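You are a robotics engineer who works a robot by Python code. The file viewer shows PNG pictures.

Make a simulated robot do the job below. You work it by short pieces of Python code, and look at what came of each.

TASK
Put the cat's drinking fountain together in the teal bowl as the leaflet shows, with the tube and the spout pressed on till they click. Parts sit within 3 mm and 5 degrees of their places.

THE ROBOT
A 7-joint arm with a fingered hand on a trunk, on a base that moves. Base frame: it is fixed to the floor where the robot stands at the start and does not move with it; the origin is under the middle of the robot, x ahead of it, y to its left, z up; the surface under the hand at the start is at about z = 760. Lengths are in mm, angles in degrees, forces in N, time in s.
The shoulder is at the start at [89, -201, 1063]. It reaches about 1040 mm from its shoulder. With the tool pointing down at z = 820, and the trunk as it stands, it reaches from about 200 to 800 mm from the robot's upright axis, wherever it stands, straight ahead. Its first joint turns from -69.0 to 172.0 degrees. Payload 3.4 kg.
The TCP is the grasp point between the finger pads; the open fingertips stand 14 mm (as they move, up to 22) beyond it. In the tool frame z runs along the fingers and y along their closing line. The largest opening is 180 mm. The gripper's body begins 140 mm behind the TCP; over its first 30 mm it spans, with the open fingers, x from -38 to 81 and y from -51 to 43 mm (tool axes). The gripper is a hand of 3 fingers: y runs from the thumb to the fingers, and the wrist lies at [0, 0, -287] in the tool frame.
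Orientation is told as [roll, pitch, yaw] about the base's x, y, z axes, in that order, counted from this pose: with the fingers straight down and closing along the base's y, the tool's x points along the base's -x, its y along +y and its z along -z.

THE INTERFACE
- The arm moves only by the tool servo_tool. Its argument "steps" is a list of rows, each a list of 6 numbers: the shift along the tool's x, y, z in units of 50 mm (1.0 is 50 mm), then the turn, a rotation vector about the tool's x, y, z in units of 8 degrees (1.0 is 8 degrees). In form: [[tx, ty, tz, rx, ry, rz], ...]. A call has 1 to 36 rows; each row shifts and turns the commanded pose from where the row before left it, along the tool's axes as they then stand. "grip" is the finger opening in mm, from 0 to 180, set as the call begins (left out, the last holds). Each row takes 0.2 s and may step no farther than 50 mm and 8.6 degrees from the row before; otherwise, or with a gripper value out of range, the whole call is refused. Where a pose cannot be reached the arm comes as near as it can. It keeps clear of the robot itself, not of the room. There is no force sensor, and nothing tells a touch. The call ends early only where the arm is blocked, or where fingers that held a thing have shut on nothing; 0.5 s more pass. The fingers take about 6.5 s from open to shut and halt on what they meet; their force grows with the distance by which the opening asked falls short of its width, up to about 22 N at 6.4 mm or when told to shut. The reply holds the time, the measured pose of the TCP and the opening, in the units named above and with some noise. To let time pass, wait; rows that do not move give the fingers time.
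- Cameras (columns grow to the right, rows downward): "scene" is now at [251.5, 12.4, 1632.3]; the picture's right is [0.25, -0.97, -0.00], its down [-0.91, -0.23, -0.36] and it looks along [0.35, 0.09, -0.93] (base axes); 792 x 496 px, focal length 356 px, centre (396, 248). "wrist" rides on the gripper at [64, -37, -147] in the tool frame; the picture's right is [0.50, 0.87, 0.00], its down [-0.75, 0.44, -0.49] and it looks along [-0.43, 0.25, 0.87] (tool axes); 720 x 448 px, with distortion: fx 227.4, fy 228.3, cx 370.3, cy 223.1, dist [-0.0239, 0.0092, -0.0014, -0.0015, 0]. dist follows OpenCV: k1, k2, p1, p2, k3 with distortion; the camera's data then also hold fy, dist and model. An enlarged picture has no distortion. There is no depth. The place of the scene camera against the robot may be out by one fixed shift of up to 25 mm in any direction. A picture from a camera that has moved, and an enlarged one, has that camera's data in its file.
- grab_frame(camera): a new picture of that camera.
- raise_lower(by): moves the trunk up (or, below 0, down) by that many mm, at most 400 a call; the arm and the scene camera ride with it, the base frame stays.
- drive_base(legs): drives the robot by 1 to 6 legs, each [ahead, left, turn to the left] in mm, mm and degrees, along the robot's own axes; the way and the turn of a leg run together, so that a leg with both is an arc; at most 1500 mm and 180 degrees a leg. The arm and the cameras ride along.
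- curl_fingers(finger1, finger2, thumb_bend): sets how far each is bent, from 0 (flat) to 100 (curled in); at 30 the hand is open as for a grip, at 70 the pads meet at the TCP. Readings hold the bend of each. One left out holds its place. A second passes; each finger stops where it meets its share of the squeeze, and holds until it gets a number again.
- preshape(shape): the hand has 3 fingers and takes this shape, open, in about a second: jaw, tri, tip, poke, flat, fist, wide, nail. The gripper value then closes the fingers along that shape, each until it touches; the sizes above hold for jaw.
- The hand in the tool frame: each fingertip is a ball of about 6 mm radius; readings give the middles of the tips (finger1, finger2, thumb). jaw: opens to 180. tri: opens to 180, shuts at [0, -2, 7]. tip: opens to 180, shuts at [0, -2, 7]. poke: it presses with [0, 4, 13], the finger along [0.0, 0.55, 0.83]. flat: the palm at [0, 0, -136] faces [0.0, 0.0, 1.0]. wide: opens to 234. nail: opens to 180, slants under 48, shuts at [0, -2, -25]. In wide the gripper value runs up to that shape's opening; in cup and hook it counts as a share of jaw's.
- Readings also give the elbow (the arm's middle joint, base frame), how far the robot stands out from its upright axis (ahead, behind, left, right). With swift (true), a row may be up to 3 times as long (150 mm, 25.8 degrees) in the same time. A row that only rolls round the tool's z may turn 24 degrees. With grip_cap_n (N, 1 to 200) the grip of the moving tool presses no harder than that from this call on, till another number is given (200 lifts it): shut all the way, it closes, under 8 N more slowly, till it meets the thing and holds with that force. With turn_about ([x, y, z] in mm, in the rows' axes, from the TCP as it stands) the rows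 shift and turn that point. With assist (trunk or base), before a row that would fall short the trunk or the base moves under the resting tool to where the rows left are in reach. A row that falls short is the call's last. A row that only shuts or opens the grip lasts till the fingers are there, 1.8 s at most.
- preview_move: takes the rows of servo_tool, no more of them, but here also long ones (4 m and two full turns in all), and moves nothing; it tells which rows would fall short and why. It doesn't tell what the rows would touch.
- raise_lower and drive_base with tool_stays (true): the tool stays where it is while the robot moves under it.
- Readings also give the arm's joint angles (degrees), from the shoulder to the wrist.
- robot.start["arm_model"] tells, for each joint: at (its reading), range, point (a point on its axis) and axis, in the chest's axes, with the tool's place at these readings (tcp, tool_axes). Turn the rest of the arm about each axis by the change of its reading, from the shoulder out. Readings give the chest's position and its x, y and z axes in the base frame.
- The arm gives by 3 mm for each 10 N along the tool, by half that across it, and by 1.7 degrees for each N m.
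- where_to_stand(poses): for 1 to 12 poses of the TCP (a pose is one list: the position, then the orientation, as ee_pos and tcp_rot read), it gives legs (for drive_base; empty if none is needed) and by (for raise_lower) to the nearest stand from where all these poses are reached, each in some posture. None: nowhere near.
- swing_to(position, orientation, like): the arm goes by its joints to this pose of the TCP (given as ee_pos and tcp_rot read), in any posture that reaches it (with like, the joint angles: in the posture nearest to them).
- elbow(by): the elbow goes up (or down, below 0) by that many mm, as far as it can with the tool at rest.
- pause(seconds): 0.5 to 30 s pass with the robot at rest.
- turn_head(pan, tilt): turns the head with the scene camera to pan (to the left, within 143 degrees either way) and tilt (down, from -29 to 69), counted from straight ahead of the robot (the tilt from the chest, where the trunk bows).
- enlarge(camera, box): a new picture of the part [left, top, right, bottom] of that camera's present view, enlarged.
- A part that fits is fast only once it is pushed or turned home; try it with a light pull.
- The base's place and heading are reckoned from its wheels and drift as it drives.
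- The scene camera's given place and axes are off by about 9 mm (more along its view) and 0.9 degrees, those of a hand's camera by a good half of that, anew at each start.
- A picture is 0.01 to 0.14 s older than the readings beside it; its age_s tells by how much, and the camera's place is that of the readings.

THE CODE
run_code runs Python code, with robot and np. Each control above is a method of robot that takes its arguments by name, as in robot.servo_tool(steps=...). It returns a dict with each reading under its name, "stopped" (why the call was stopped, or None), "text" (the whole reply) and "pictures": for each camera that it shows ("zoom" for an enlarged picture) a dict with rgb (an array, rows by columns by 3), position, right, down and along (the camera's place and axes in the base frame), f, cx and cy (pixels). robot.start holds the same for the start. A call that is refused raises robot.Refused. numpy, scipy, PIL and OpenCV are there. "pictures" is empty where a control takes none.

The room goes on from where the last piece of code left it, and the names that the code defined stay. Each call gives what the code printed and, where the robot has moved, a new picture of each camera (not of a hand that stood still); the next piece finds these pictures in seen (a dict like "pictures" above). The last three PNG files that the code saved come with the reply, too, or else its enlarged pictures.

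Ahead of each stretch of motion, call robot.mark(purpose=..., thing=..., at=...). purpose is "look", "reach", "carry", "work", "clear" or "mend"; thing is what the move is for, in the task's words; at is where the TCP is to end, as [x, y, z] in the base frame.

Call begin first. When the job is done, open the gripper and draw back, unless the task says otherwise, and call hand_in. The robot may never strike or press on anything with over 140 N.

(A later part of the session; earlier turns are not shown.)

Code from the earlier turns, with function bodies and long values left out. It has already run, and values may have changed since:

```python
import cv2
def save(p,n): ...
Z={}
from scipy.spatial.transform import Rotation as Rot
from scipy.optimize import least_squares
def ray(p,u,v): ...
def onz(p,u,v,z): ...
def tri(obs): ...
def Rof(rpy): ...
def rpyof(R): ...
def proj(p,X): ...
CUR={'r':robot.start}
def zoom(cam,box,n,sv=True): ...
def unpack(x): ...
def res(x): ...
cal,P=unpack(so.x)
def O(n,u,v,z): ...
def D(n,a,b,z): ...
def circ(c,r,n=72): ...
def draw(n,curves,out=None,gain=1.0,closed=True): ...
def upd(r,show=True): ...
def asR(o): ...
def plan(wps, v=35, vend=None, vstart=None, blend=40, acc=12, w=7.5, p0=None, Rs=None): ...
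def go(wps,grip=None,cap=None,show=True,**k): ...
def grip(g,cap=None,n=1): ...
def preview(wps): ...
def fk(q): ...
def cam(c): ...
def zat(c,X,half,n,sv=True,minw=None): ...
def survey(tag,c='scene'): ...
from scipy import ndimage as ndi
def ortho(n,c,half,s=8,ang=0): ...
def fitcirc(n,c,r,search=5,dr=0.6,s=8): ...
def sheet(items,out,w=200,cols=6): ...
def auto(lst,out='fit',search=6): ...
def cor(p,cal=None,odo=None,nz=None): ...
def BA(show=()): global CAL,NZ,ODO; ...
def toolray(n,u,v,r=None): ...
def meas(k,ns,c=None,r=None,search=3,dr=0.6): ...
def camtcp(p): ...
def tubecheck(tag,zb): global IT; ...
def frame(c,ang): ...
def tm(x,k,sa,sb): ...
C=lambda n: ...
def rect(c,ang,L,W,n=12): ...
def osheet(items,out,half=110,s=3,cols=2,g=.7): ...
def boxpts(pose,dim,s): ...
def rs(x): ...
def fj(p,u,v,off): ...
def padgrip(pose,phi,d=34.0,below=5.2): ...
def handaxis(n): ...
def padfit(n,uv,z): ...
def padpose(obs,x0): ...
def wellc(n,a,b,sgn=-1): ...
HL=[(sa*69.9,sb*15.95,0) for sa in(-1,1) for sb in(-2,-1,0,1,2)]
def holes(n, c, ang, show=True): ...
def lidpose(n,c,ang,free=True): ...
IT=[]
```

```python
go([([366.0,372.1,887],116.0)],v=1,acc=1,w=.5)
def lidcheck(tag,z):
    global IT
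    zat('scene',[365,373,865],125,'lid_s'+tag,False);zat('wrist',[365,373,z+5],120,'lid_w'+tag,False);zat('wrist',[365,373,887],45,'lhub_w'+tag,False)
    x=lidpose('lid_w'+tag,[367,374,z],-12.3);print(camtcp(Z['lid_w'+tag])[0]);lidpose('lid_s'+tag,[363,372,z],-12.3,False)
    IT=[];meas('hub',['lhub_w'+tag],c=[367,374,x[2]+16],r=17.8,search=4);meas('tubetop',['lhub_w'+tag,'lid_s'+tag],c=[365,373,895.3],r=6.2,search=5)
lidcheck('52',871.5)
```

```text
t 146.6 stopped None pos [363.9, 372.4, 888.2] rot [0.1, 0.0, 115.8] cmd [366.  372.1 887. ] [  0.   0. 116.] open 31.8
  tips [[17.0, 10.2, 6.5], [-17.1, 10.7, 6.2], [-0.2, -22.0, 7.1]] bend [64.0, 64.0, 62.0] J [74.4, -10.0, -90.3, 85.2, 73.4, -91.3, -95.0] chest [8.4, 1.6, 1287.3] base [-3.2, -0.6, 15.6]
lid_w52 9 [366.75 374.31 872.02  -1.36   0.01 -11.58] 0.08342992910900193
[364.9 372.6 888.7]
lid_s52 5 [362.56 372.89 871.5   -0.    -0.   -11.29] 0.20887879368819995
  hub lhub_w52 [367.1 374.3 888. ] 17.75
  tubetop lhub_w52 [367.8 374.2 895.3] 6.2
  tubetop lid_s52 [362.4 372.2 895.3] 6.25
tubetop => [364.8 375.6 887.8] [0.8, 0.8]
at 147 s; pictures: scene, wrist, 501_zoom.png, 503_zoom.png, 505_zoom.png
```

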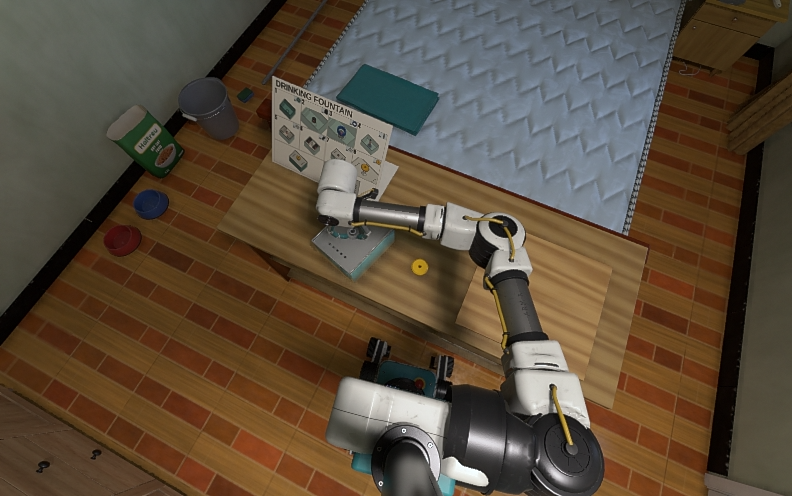

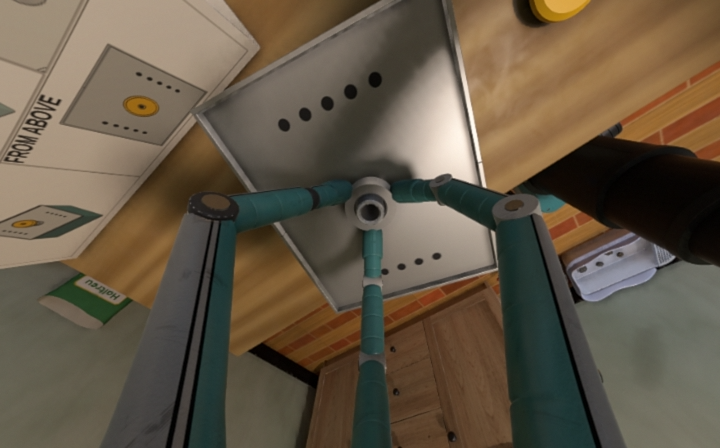

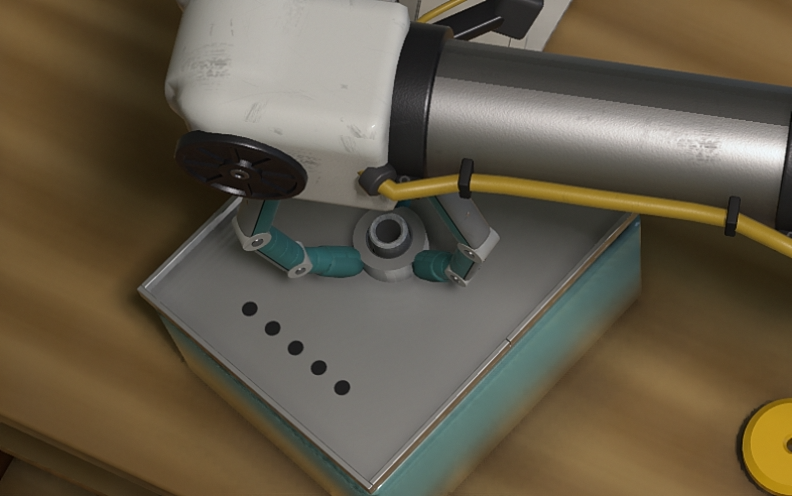

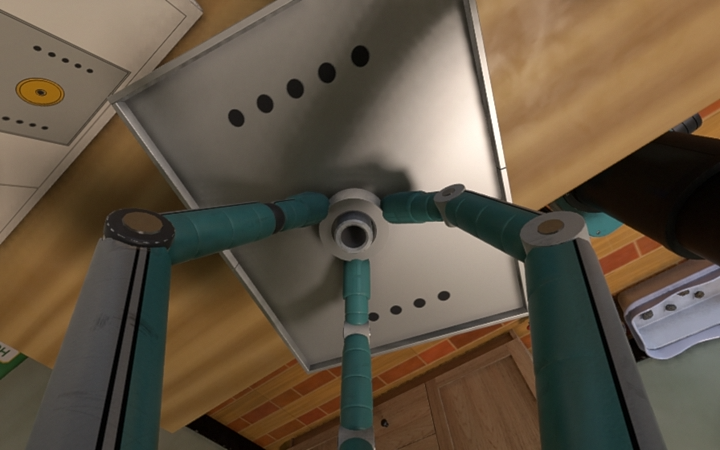

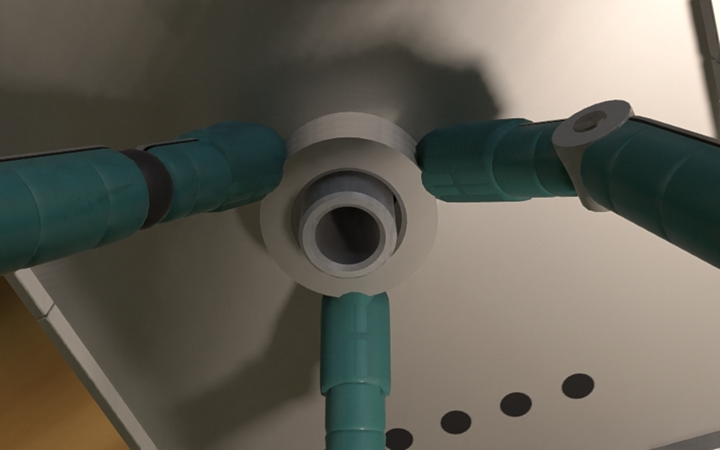

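```python
go([([366.6,371.8,885.5],115.9),([366.6,371.8,877.5],115.9)],v=3,acc=3,blend=.7)
lidcheck('53',864.5)
```

```text
t 147.7 stopped None pos [364.8, 370.8, 879.7] rot [0.1, -0.1, 115.9] cmd [366.6 371.8 877.5] [  0.    0.  115.9] open 31.7
  tips [[18.3, 9.8, 6.9], [-17.1, 10.7, 6.2], [-0.2, -22.0, 7.1]] bend [64.0, 64.0, 62.0] J [73.8, -10.1, -90.9, 84.7, 72.8, -90.7, -95.4] chest [8.4, 1.6, 1287.3] base [-3.1, -0.6, 15.6]
lid_w53 9 [366.84 374.16 864.39  -0.15  -0.02 -11.34] 0.09347364078547571
[364.8 372.3 881. ]
lid_s53 5 [362.87 372.5  864.5    0.     0.   -11.31] 0.18258863771325196
  hub lhub_w53 [367.2 373.9 880.4] 17.85
  tubetop lhub_w53 [367.  373.9 895.3] 6.25
  tubetop lid_s53 [362.4 372.1 895.3] 6.25
tubetop => [364.4 375.  889.1] [0.8, 0.8]
at 148 s; pictures: scene, wrist, 509_zoom.png, 511_zoom.png, 513_zoom.png
```

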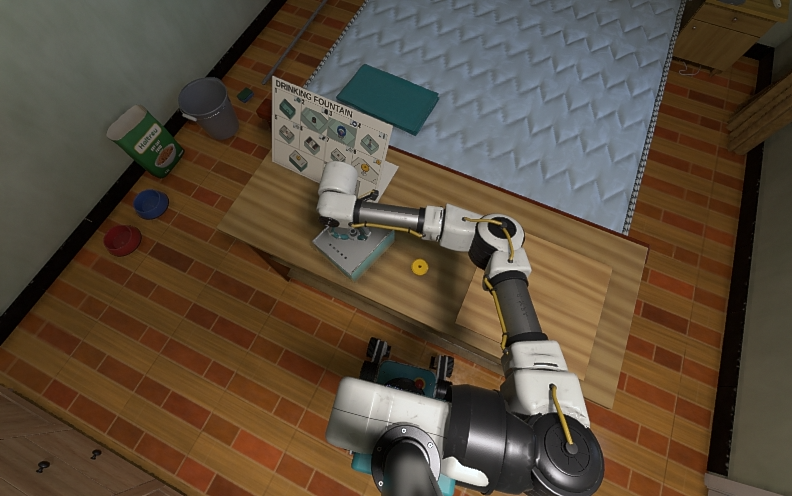

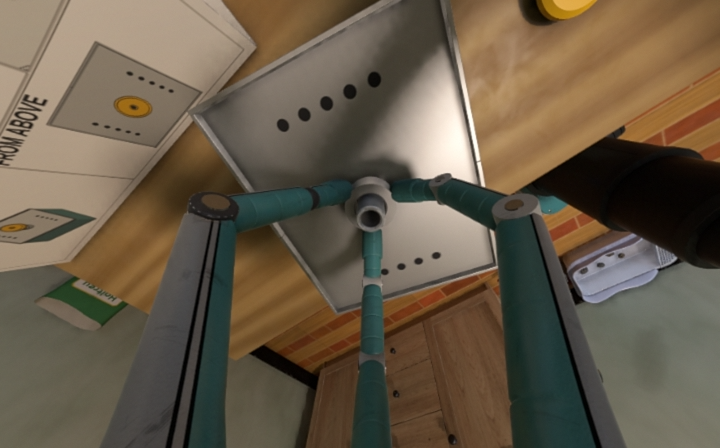

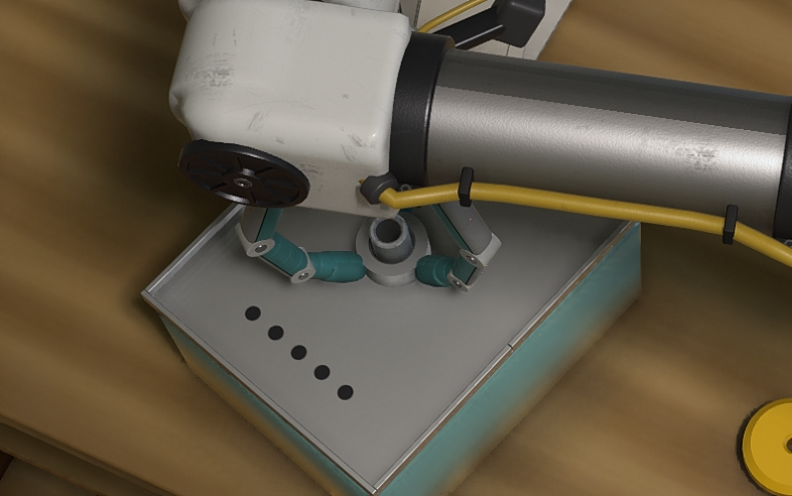

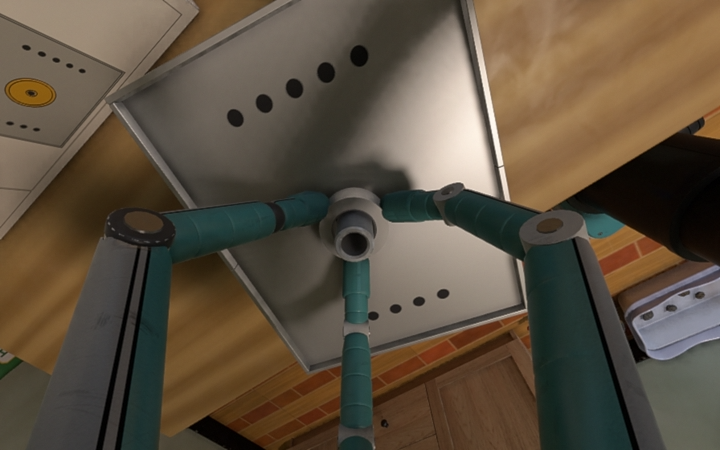

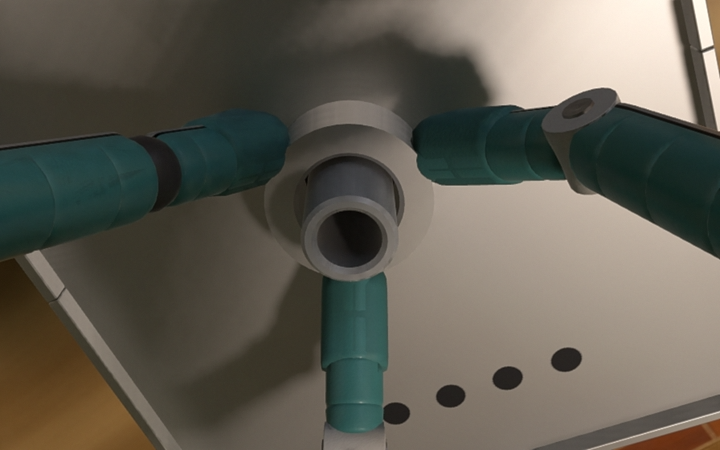

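```python
c=[400.2,155.4];draw('spout_w48',[circ([*c,784.4],22.9),circ([*c,780.6],27),circ([*c,774.4],27),circ([*c,764],14.5)])
robot.mark(purpose='clear',thing='lid',at=[366.6,371.8,930])
grip(42)
wps=[([366.6,371.8,945],115.9),([401.8,157.3,920],102),([401.8,157.3,822],102)]
preview(wps+[([401.8,157.3,782],102)])
robot.mark(purpose='reach',thing='spout',at=[400.4,157.5,784])
go(wps,grip=68,v=34,acc=8,blend=35)
zat('wrist',P['spout'],45,'spout_w54');zat('scene',[365,373,850],120,'lid_s54')
IT=[];h=meas('spout',['spout_w54'],r=22.9,search=5);t,R=handaxis('spout_w54');print(t,h-t)
lidpose('lid_s54',[363,372,864.4],-11.5,False);meas('tubetop',['lid_s54'],c=[363,372,895.3],r=6.2,search=4)
```

```text
t 148.9 stopped None pos [365.8, 372.7, 879.0] rot [0.1, -0.1, 115.9] cmd [366.6 371.8 877.5] [  0.    0.  115.9] open 40.5
  tips [[23.2, 12.3, 6.9], [-22.7, 13.1, 6.9], [-0.4, -26.8, 6.8]] bend [61.0, 61.0, 61.0] J [73.7, -10.2, -90.9, 84.3, 72.8, -90.5, -95.6] chest [8.2, 1.4, 1287.3] base [-3.2, -0.6, 15.6]
every row is in reach
fingertips at the last pose, as now bent (base frame): [[392.0, 132.0, 776.0], [383.0, 177.0, 776.0], [427.0, 163.0, 776.0]]
t 152.3 stopped None pos [401.9, 156.2, 823.4] rot [0.0, 0.0, 101.9] cmd [401.8 157.3 822. ] [  0.   0. 102.] open 67.4
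  tips [[33.8, 19.9, 6.4], [-35.0, 19.5, 7.3], [0.6, -41.0, 7.4]] bend [55.0, 55.0, 55.0] J [66.3, 22.3, -93.0, 116.1, 63.9, -89.4, -81.7] chest [8.4, -0.7, 1286.4] base [-3.2, -0.6, 15.6]
  spout spout_w54 [402.5 158.6 784.4] 22.85
[403.4 156.1 823.4] [ -0.8   2.5 -39. ]
lid_s54 10 [363.03 372.55 864.4    0.    -0.   -11.28] 0.2762715374259983
  tubetop lid_s54 [362.4 372.  895.3] 6.25
at 152 s; pictures: scene, wrist, spout_w48_d.png, spout_w54.png, lid_s54.png
```

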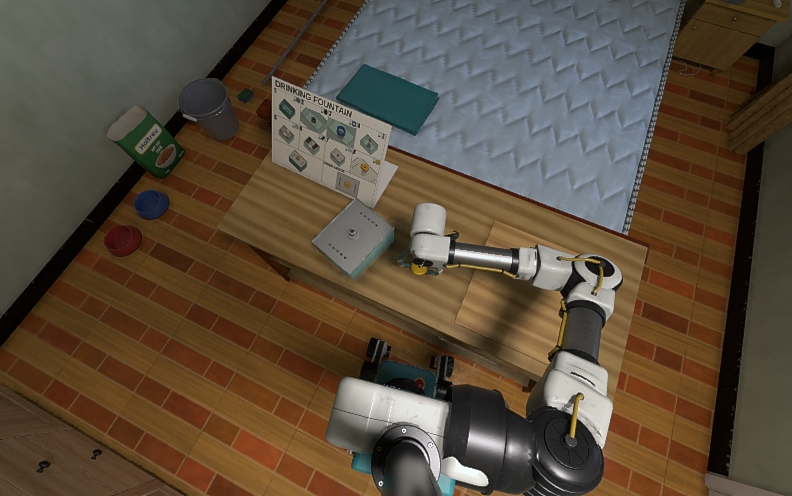

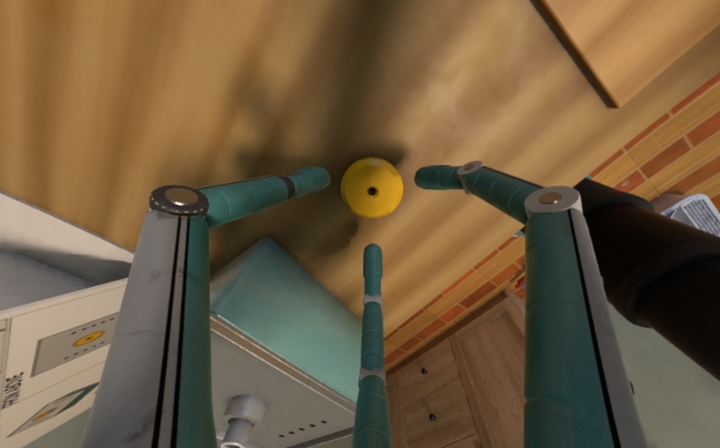

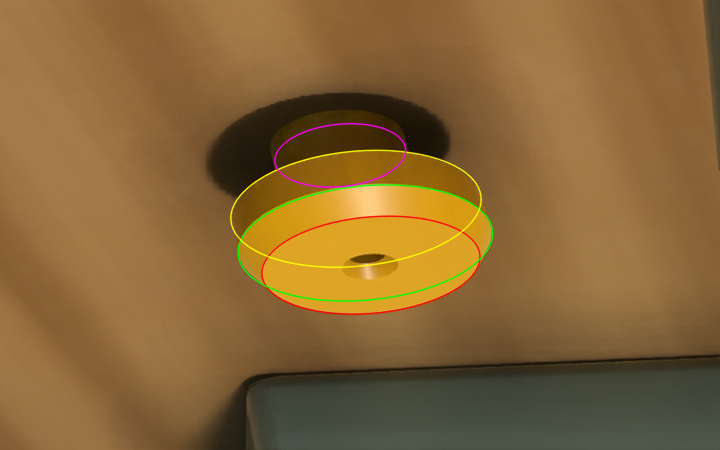

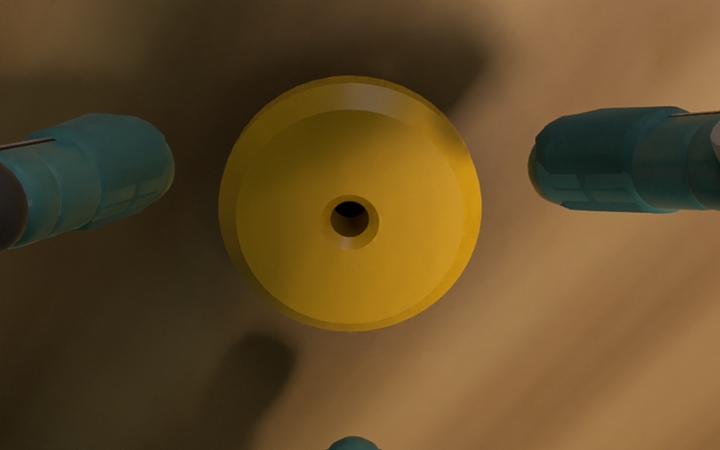

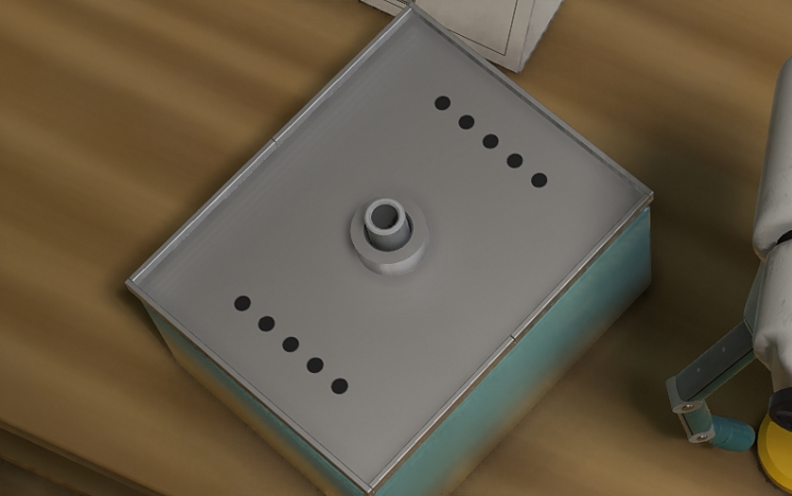

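```python
go([([400.9,159.8,782.7],102)],grip=62,v=13,acc=4)
zat('wrist',P['spout'],42,'spout_w55',False);zat('scene',P['spout'],50,'spout_s55',False);zat('wrist',[400,300,862],70,'lidside_w55')
IT=[];h=meas('spout',['spout_w55'],r=22.9,search=5);t,R=handaxis('spout_w55');print(t,h-t)
def balls(n,t,R,tips):
    o=cor(Z[n])['position'];out=[]
    for tp in tips:
        X=t+R@tp;d=(X-o)/np.linalg.norm(X-o);u=np.cross(d,[0,0,1]);u/=np.linalg.norm(u);v=np.cross(d,u);a=np.linspace(0,6.283,40);out.append(X+6*(np.outer(np.cos(a),u)+np.outer(np.sin(a),v)))
    return out
draw('spout_w55',balls('spout_w55',t,R,CUR['r']['fingertips'])+[circ(h-[0,0,3.8],27),circ(h-[0,0,10],27)],gain=1.6)
hs=meas('spout',['spout_s55'],r=22.9,search=5)
draw('spout_s55',balls('spout_s55',t+hs-h,R,CUR['r']['fingertips'])+[circ(hs-[0,0,3.8],27),circ(hs-[0,0,10],27)],gain=1.4)
```

```text
t 153.9 stopped None pos [399.4, 160.6, 782.5] rot [-0.1, 0.0, 101.9] cmd [400.9 159.8 782.7] [  0.   0. 102.] open 61.8
  tips [[31.0, 18.4, 6.5], [-32.6, 18.5, 6.9], [0.1, -37.1, 7.3]] bend [56.0, 56.0, 56.0] J [63.4, 21.0, -95.5, 112.1, 60.0, -86.2, -82.7] chest [8.3, -0.6, 1286.4] base [-3.2, -0.6, 15.6]
  spout spout_w55 [402.4 158.1 784.4] 22.8
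[401.2 160.7 783.4] [ 1.2 -2.5  1. ]
  spout spout_s55 [395.7 154.6 784.4] 23.55
at 154 s; pictures: scene, wrist, lidside_w55.png, spout_w55_d.png, spout_s55_d.png
```

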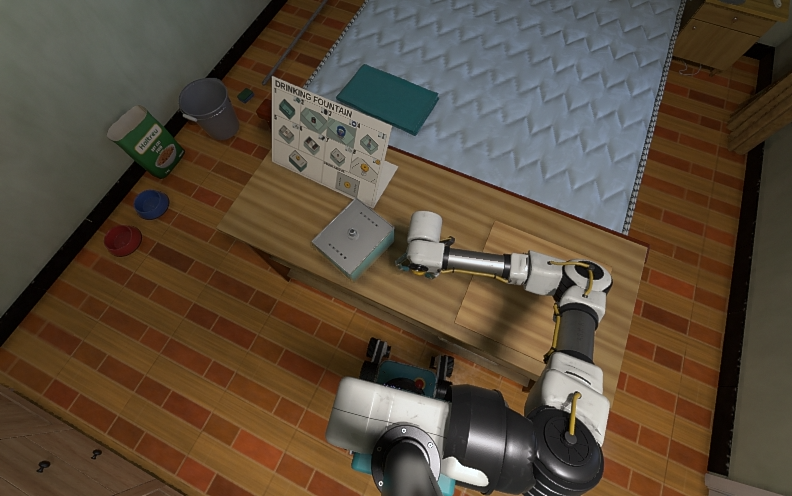

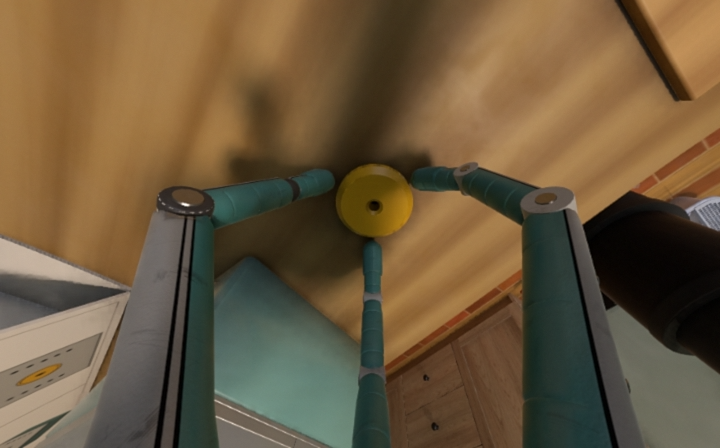

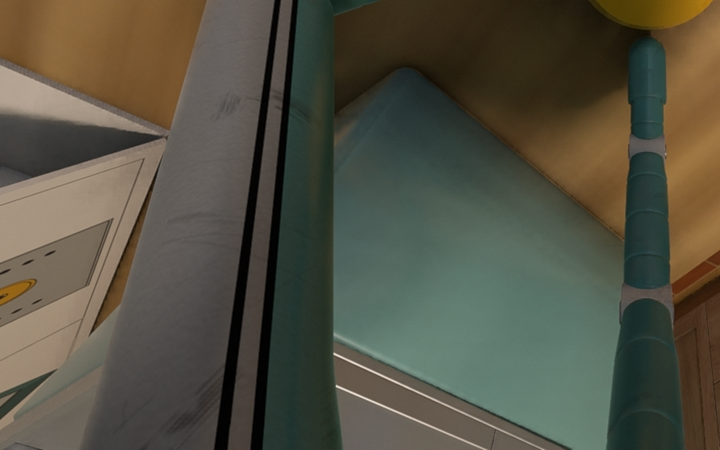

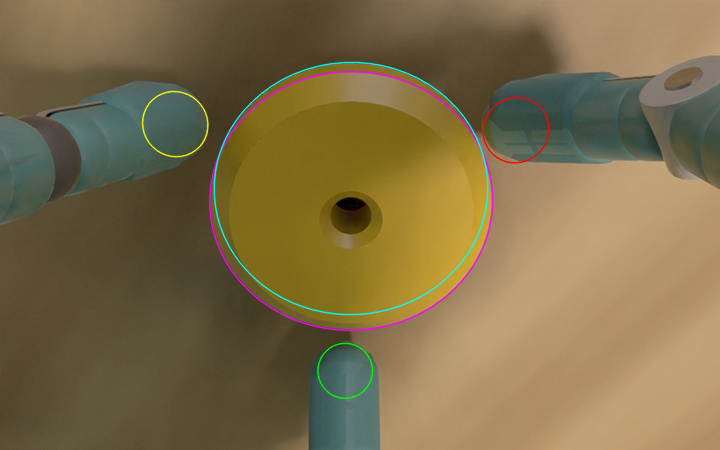

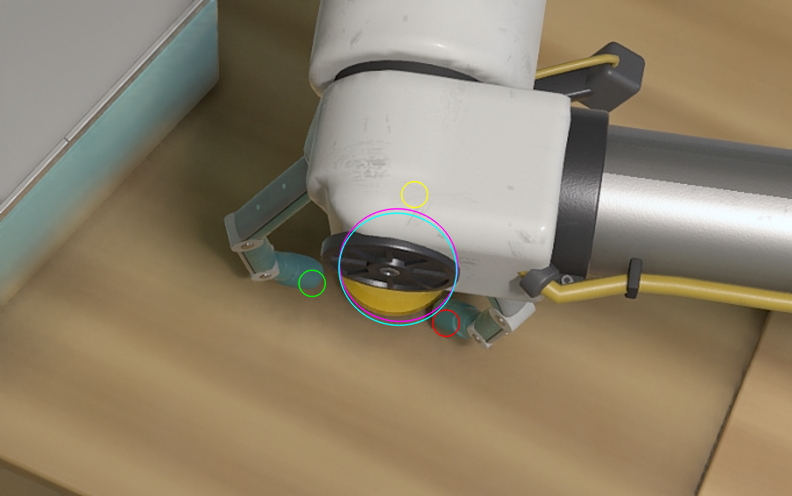

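```python
go([([401.8,157.9,783.4],102)],grip=0,cap=7,v=3,acc=3)
if CUR['r']['opening']>55: grip(0,cap=7)
zat('wrist',P['spout'],42,'spout_w56',False)
IT=[];h=meas('spout',['spout_w56'],r=22.9,search=5);t,R=handaxis('spout_w56');print(t,h-t)
draw('spout_w56',balls('spout_w56',t,R,CUR['r']['fingertips'])+[circ(h-[0,0,3.8],27),circ(h-[0,0,10],27)],gain=1.6)
```

```text
t 155.3 stopped None pos [399.2, 157.1, 783.2] rot [-0.1, 0.0, 101.9] cmd [401.8 157.9 783.4] [  0.   0. 102.] open 49.8
  tips [[27.9, 15.1, 6.4], [-27.1, 15.9, 6.9], [0.4, -28.9, 6.7]] bend [59.0, 59.0, 59.0] J [63.4, 21.5, -95.5, 112.7, 60.0, -86.3, -82.7] chest [8.2, -0.6, 1286.4] base [-3.2, -0.6, 15.6]
  spout spout_w56 [399.9 158.4 784.4] 23.1
[401.2 158.4 785.5] [-1.3  0.  -1.1]
at 155 s; pictures: scene, wrist, spout_w56_d.png
```

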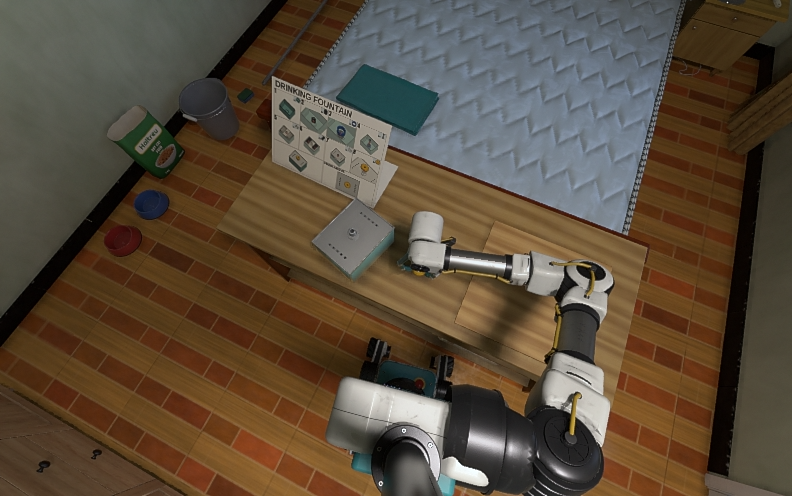

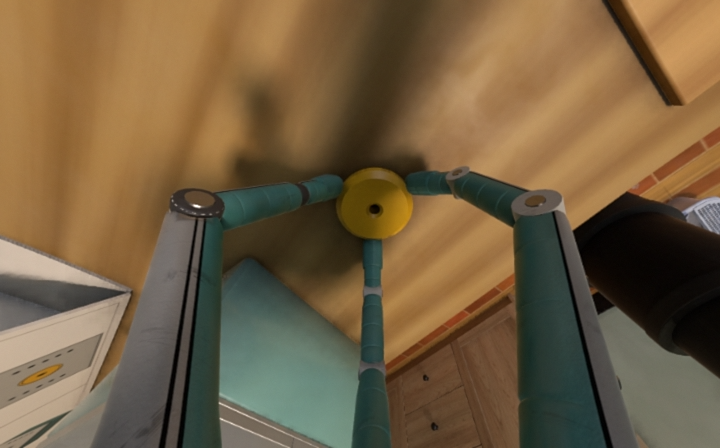

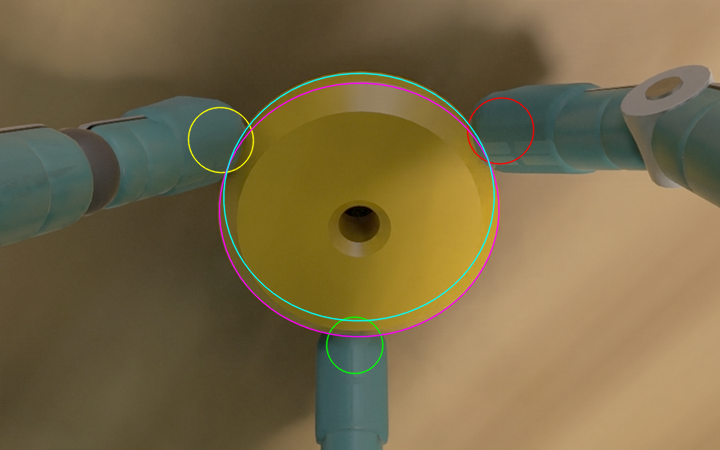

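```python
robot.mark(purpose='carry',thing='spout',at=[367.5,372,918])
go([([401.8,157.9,925],104),([367.6,372.3,952],113),([367.6,372.3,926],113)],grip=0,cap=16,v=28,acc=6,blend=40)
def spoutcheck(tag,z):
    global IT
    zat('scene',[365,373,875],110,'sp_s'+tag,False);zat('wrist',[365,373,870],125,'spl_w'+tag,False);zat('wrist',[365,373,z],40,'sp_w'+tag,False)
    xw=lidpose('spl_w'+tag,[367,374,864.4],-11.3);t=camtcp(Z['sp_w'+tag])[0];print('camtcp',t);xs=lidpose('sp_s'+tag,[363,372,864.4],-11.3,False)
    IT=[];obs=[]
    for n,x in(('sp_w'+tag,xw),('sp_s'+tag,xs)):
        X=meas('spout',[n],c=[x[0],x[1],z+x[2]-864.4],r=22.95,search=3.5,dr=.15);p=cor(Z[n]);uv=proj(p,X)[0];p['position']=p['position']-x[:3];obs.append((p,*uv));print('   rel lid',X-x[:3])
    X,e=tri(obs);print('spout top rel. lid',X,e);sheet(IT,'fit',w=400,cols=2);save(Z['sp_s'+tag],'sp_s.png');save(Z['spl_w'+tag],'sp_w.png');return X
X=spoutcheck('57',927.5)
```

```text
t 160.0 stopped None pos [365.4, 372.8, 927.8] rot [-0.3, -0.4, 112.9] cmd [367.6 372.3 926. ] [  0.   0. 113.] open 48.0
  tips [[26.7, 17.3, 7.2], [-26.1, 16.5, 6.7], [-1.0, -28.3, 6.6]] bend [59.0, 59.0, 60.0] J [77.2, -9.8, -87.5, 87.0, 75.7, -93.8, -91.1] chest [8.8, 2.6, 1286.6] base [-3.1, -0.6, 15.6]
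spl_w57 9 [367.24 373.55 864.28  -0.21   0.11 -11.33] 0.15704701219516437
camtcp [366.5 372.9 928.2]
sp_s57 8 [362.99 372.62 864.4    0.    -0.   -11.27] 0.28243493675722675
  spout sp_w57 [365.1 373.1 927.4] 23.15
   rel lid [-2.1 -0.4 63.1]
  spout sp_s57 [361.8 371.8 927.5] 23.02
   rel lid [-1.1 -0.8 63.1]
spout top rel. lid [-1.6 -1.  64.4] [0.2, 0.2]
at 160 s; pictures: scene, wrist, fit.png, sp_s.png, sp_w.png
```

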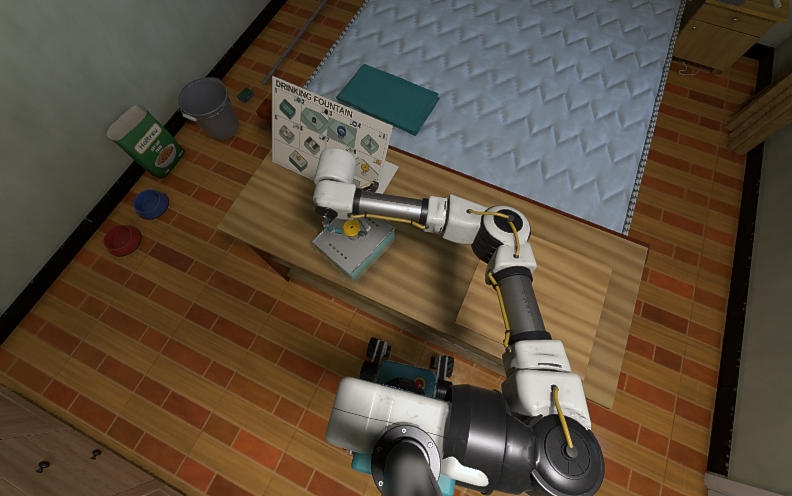

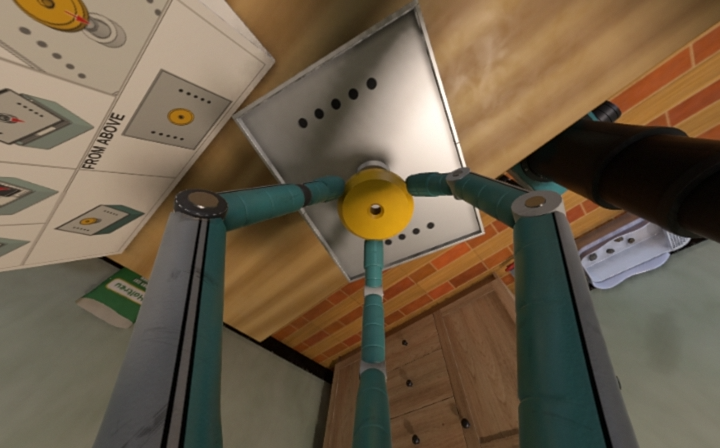

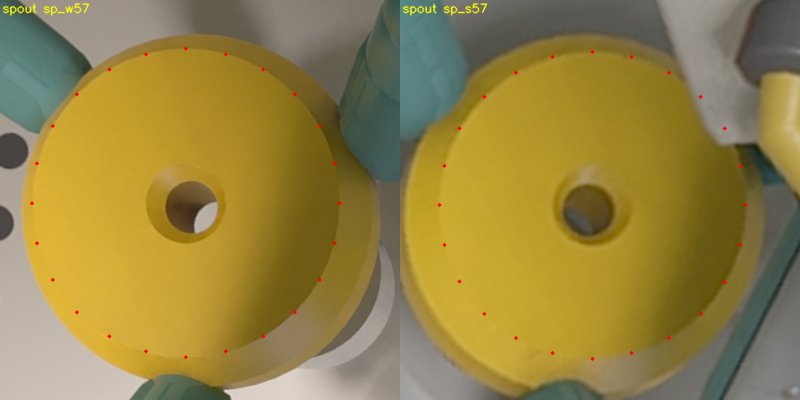

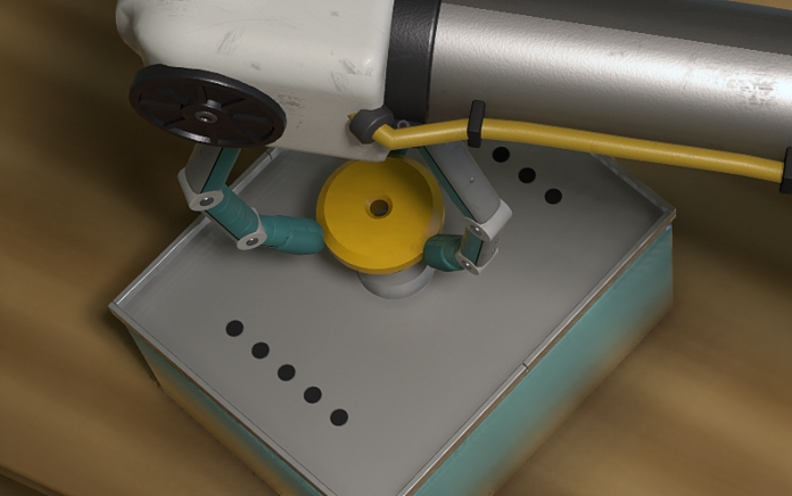

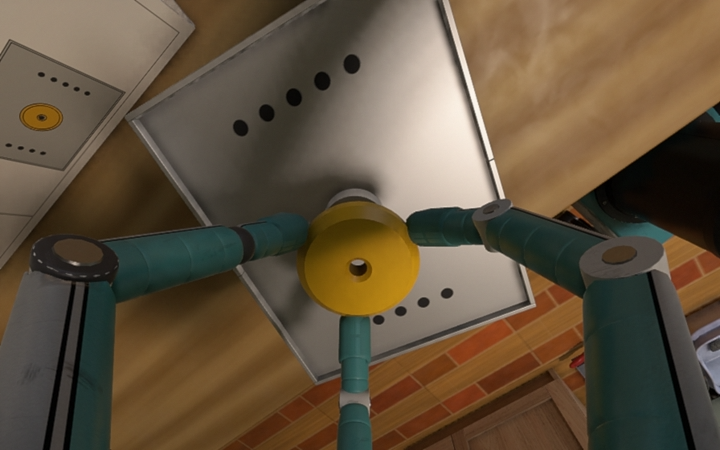

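```python
def edgepts(n,c,r,w=1.2,s=10):
    half=int(r+4);f=ndi.gaussian_filter(np.log(ortho(n,c,half,s).astype(float)+15),(2,2,0));out=[];p=cor(Z[n])
    rr=np.arange(r-w,r+w,.05)
    for a in np.radians(np.arange(0,360,4)):
        g=0
        for k in range(2):
            pr=sum(ndi.map_coordinates(f[...,k],[(half-rr*np.sin(b))*s,(half+rr*np.cos(b))*s],order=1) for b in a+np.radians([-1.5,-.75,0,.75,1.5]));g=g+np.gradient(pr)
        i=np.argmax(np.abs(g))
        if 2<i<len(rr)-3 and abs(g[i])>.03: out.append(proj(p,np.array(c)+rr[i]*np.array([np.cos(a),np.sin(a),0]))[0])
    return np.array(out)
def disk(n,c):
    uv=edgepts(n,c,23);p=cor(Z[n]);o=p['position'];Dd=np.array([ray(p,*q)[1] for q in uv])
    def rs(x):
        nrm=np.array([x[3],x[4],1.]);X=o+Dd*(((x[:3]-o)@nrm)/(Dd@nrm))[:,None];return np.linalg.norm(X-x[:3],axis=1)-22.95
    so=least_squares(rs,np.r_[c,0,0],loss='cauchy',f_scale=.1);print(n,len(uv),so.x[:3],'lean x,y deg',np.degrees(so.x[3:]),np.median(np.abs(so.fun)).round(2));return so.x
disk('spout_w55',[402.4,158.1,784.4]);disk('spout_w56',[399.9,158.4,784.4]);disk('sp_w57',[365.1,373.1,927.4]);disk('sp_s57',[361.8,371.8,927.5])
```

```text
spout_w55 62 [402.2 158.4 783.8] lean x,y deg [0.1 0.2] 0.02
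spout_w56 61 [400.4 157.8 786.1] lean x,y deg [-1.   0.3] 0.02
sp_w57 74 [365.7 372.6 928.9] lean x,y deg [-0.8 -0.4] 0.02
sp_s57 68 [360.9 370.8 930.4] lean x,y deg [-0.6 -0.5] 0.04
at 160 s; pictures: none, as the robot has not moved
```

```python
RS=Rot.from_rotvec(np.radians([-0.3,0.5,0])).as_matrix()@Rof([0,0,113])
robot.mark(purpose='work',thing='spout',at=[368.5,373,905])
go([([368.6,373.0,920],RS),([368.6,373.0,906],RS)],grip=0,cap=200,v=3.5,acc=3,blend=2)
X=spoutcheck('58',909);disk('sp_w58',[*(X[:2]+[367.2,373.5]),864.3+X[2]])
```

```text
t 161.6 stopped None pos [366.8, 373.1, 907.1] rot [0.2, 0.2, 112.8] cmd [368.6 373.  906. ] [  0.6   0.1 113. ] open 48.5
  tips [[26.7, 17.3, 7.2], [-26.1, 16.5, 6.7], [0.0, -27.0, 6.2]] bend [59.0, 59.0, 60.0] J [75.8, -10.3, -88.9, 85.1, 74.9, -92.7, -92.2] chest [8.8, 2.7, 1286.6] base [-3.1, -0.6, 15.6]
spl_w58 9 [367.39 375.32 865.05  -0.25   0.11 -11.37] 0.1965844376484256
camtcp [368.1 374.7 909.2]
sp_s58 7 [362.94 372.59 864.4    0.    -0.   -11.28] 0.24019753859039383
  spout sp_w58 [366.7 374.2 909.7] 23.02
   rel lid [-0.6 -1.1 44.6]
  spout sp_s58 [362.6 371.1 909. ] 23.02
   rel lid [-0.3 -1.4 44.6]
spout top rel. lid [-0.4 -1.4 45. ] [0.2, 0.2]
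sp_w58 28 [367.4 373.6 911.6] lean x,y deg [-2. -1.] 0.03
at 162 s; pictures: scene, wrist, fit.png, sp_s.png, sp_w.png
```

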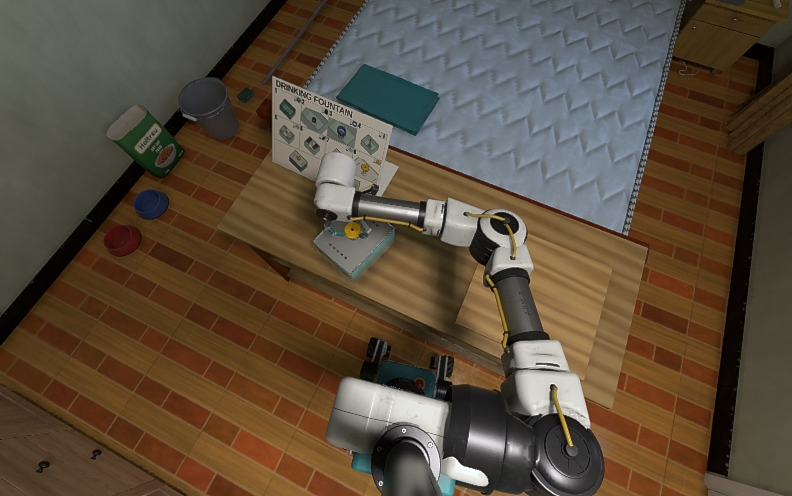

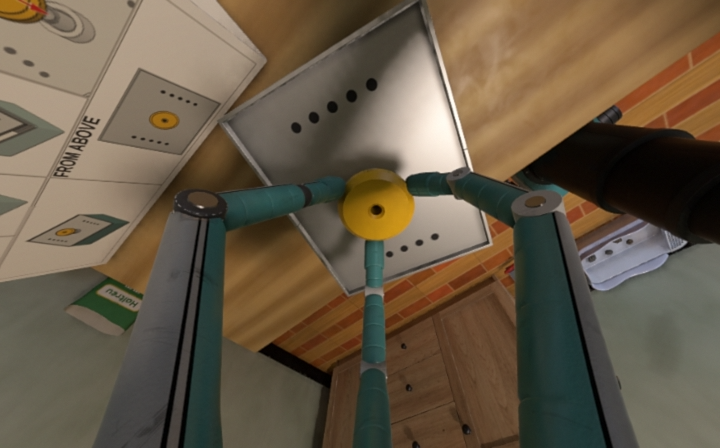

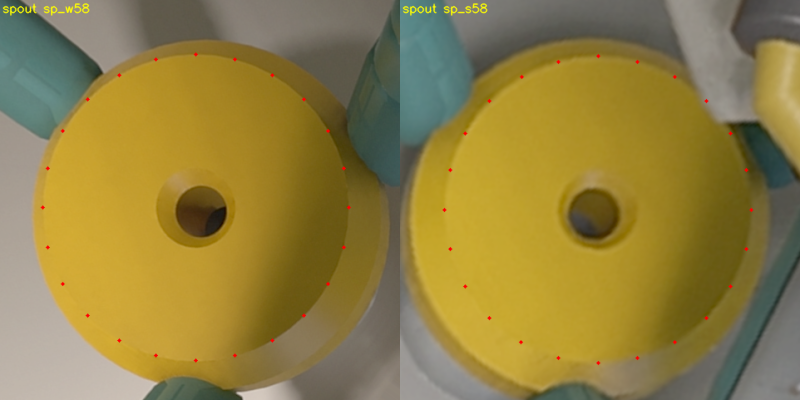

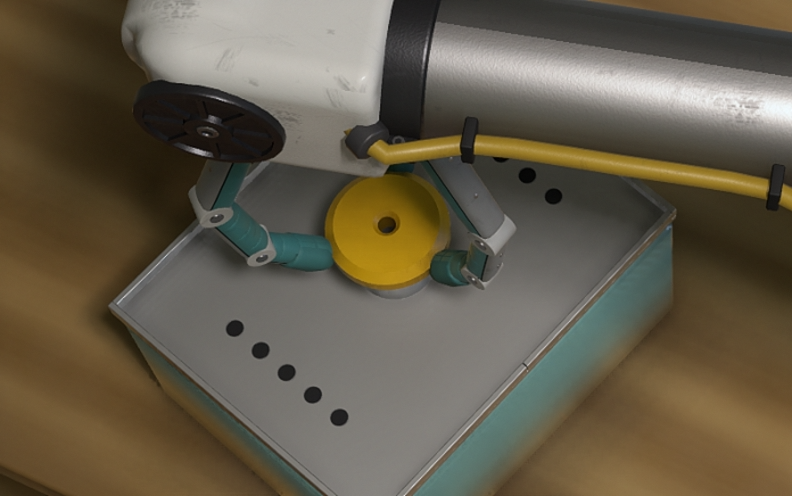

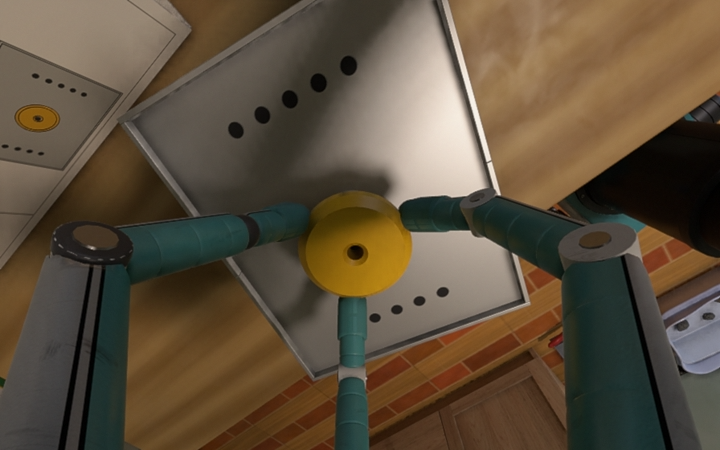

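```python
go([([368.6,373.8,896.5],RS)],v=2.5,acc=3)
X=spoutcheck('59',906);disk('sp_w59',[*(X[:2]+[367.2,374.5]),864.3+X[2]])
```

```text
t 162.7 stopped None pos [367.6, 374.5, 904.2] rot [0.1, 0.1, 112.8] cmd [368.6 373.8 896.5] [  0.6   0.1 113. ] open 49.0
  tips [[26.7, 17.3, 7.2], [-25.8, 16.2, 5.9], [0.0, -27.0, 6.2]] bend [59.0, 59.0, 60.0] J [75.6, -10.5, -89.1, 84.5, 74.5, -92.4, -92.6] chest [7.0, 0.3, 1286.4] base [-3.1, -0.6, 15.6]
spl_w59 9 [367.47 374.46 862.96  -0.12   0.   -11.39] 0.15518798559440938
camtcp [368.4 374.8 904.3]
sp_s59 7 [362.92 372.47 864.4    0.    -0.   -11.3 ] 0.3072824386882189
  spout sp_w59 [366.5 374.7 904.6] 23.3
   rel lid [-1.   0.2 41.6]
  spout sp_s59 [363.5 372.7 906. ] 23.02
   rel lid [ 0.6  0.2 41.6]
spout top rel. lid [-0.1 -0.4 43.8] [0.1, 0.1]
sp_w59 71 [367.7 373.7 908.8] lean x,y deg [2.7 1.8] 0.06
at 163 s; pictures: scene, wrist, fit.png, sp_s.png, sp_w.png
```

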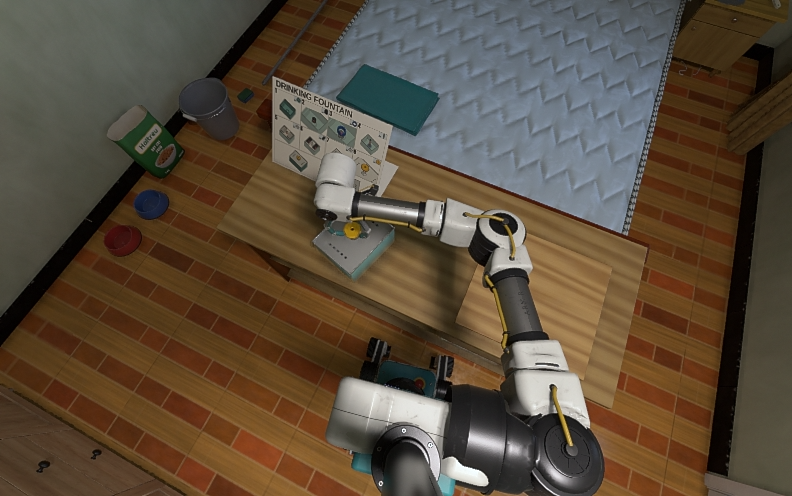

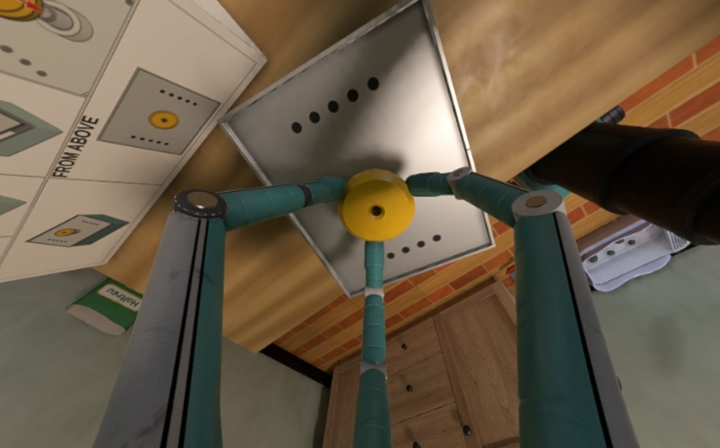

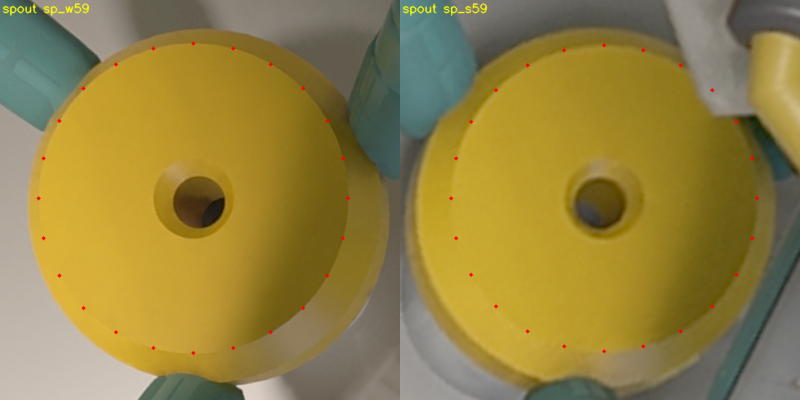

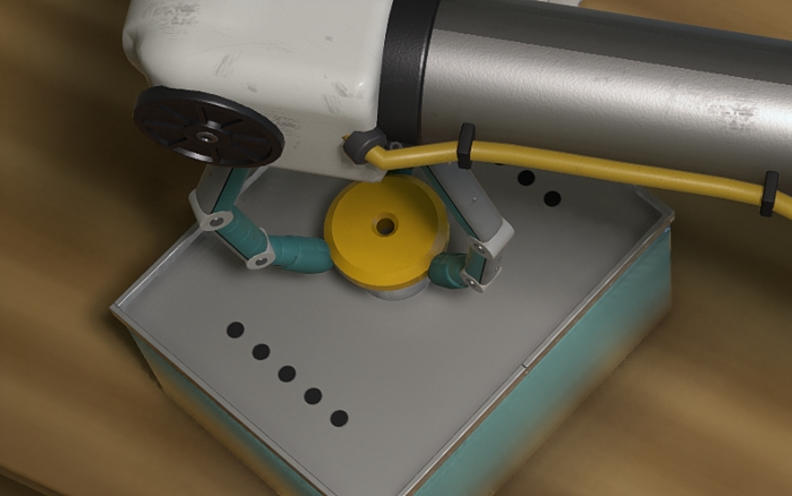

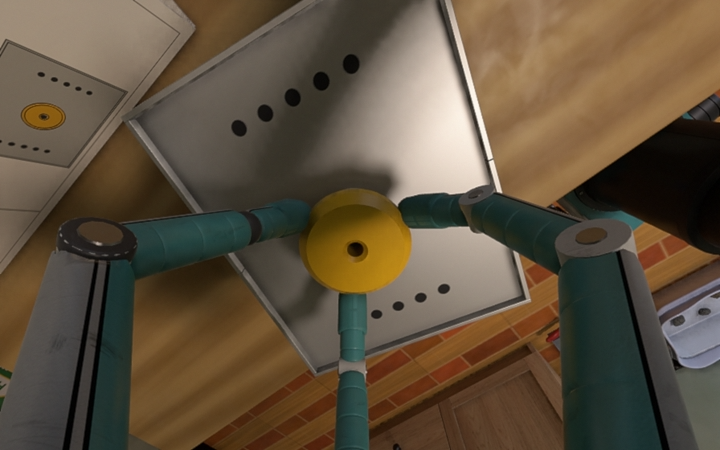

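```python
zat('wrist',[367.4,374.1,906],12,'hole_w59',False)
c=np.array([365.7,372.6,928.9]);it=[]
p=cor(Z['sp_w57']);im=np.clip(255*(ortho('sp_w57',c,10,30)/255.)**.7,0,255).astype(np.uint8)
for dz,col in((2,(255,0,0)),(10,(0,255,0)),(13,(0,0,255)),(16,(255,0,255))):
    q=np.array([onz(p,*u,c[2]) for u in proj(p,circ(c-[0,0,dz],3.9))])-c;cv2.polylines(im,[np.round(np.c_[(10+q[:,0])*30,(10-q[:,1])*30]).astype(np.int32)],True,col,1,cv2.LINE_AA)
it.append(('w57 depth 2,10,13,16',im))
it.append(('w59',np.clip(255*(ortho('hole_w59',[367.4,374.1,906.8],10,30)/255.)**.5,0,255).astype(np.uint8)))
sheet(it,'h',w=600,cols=2)
disk('sp_w59',[367.4,374.1,906.8]);disk('sp_s59',[362.8,372.1,908.2])
```

```text
sp_w59 72 [367.4 374.1 906.7] lean x,y deg [-0.2 -0. ] 0.02
sp_s59 68 [362.4 371.4 909.6] lean x,y deg [-0.2 -0.5] 0.04
at 163 s; pictures: h.png
```

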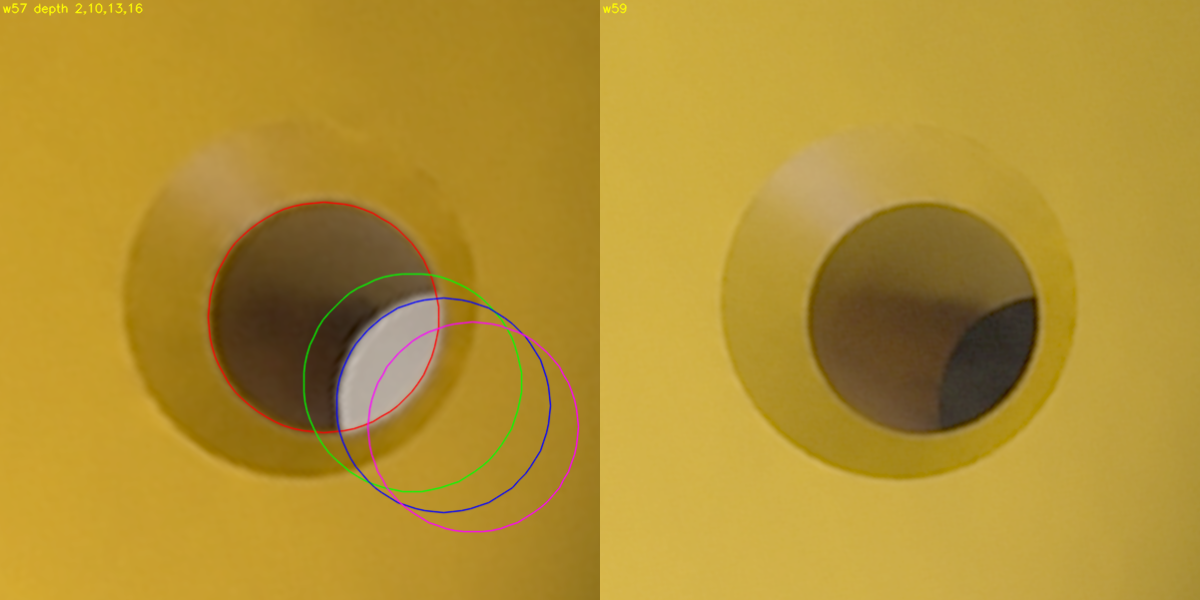

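```python
robot.mark(purpose='work',thing='spout',at=[368.6,373.8,909.5])
go([([368.6,373.8,909.3],RS)],v=4,acc=3)
X=spoutcheck('60',912.5);d=disk('sp_w60',np.array(lidpose('spl_w60',[367,374,864.4],-11.3)[:3])+X)
zat('wrist',d[:3],12,'hole_w60',False)
sheet([('w59',np.clip(255*(ortho('hole_w59',[367.4,374.1,906.8],7,40)/255.)**.45,0,255).astype(np.uint8)),('w60',np.clip(255*(ortho('hole_w60',d[:3],7,40)/255.)**.45,0,255).astype(np.uint8))],'h',w=560,cols=2)
```

```text
t 163.9 stopped None pos [367.0, 374.2, 910.6] rot [0.6, 0.1, 112.8] cmd [368.6 373.8 909.3] [  0.6   0.1 113. ] open 49.0
  tips [[26.7, 17.3, 7.2], [-25.8, 16.2, 5.9], [0.0, -27.0, 6.2]] bend [59.0, 59.0, 60.0] J [75.9, -10.4, -88.4, 84.8, 75.2, -93.0, -92.5] chest [8.5, 0.9, 1285.7] base [-3.2, -0.5, 15.6]
spl_w60 9 [367.54 373.89 864.54  -0.23   0.1  -11.36] 0.24099033619489774
camtcp [367.9 374.1 911.3]
sp_s60 8 [362.99 372.6  864.4    0.     0.   -11.3 ] 0.666316994022111
  spout sp_w60 [366.8 373.3 912.6] 22.88
   rel lid [-0.8 -0.6 48.1]
  spout sp_s60 [362.1 371.8 912.5] 23.0
   rel lid [-0.9 -0.8 48.1]
spout top rel. lid [-0.8 -0.6 47.9] [0.1, 0.1]
spl_w60 9 [367.54 373.89 864.54  -0.23   0.1  -11.36] 0.24099033619489774
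sp_w60 69 [366.7 373.4 912.5] lean x,y deg [-0.2  0.1] 0.01
at 164 s; pictures: scene, wrist, sp_s.png, sp_w.png, h.png
```

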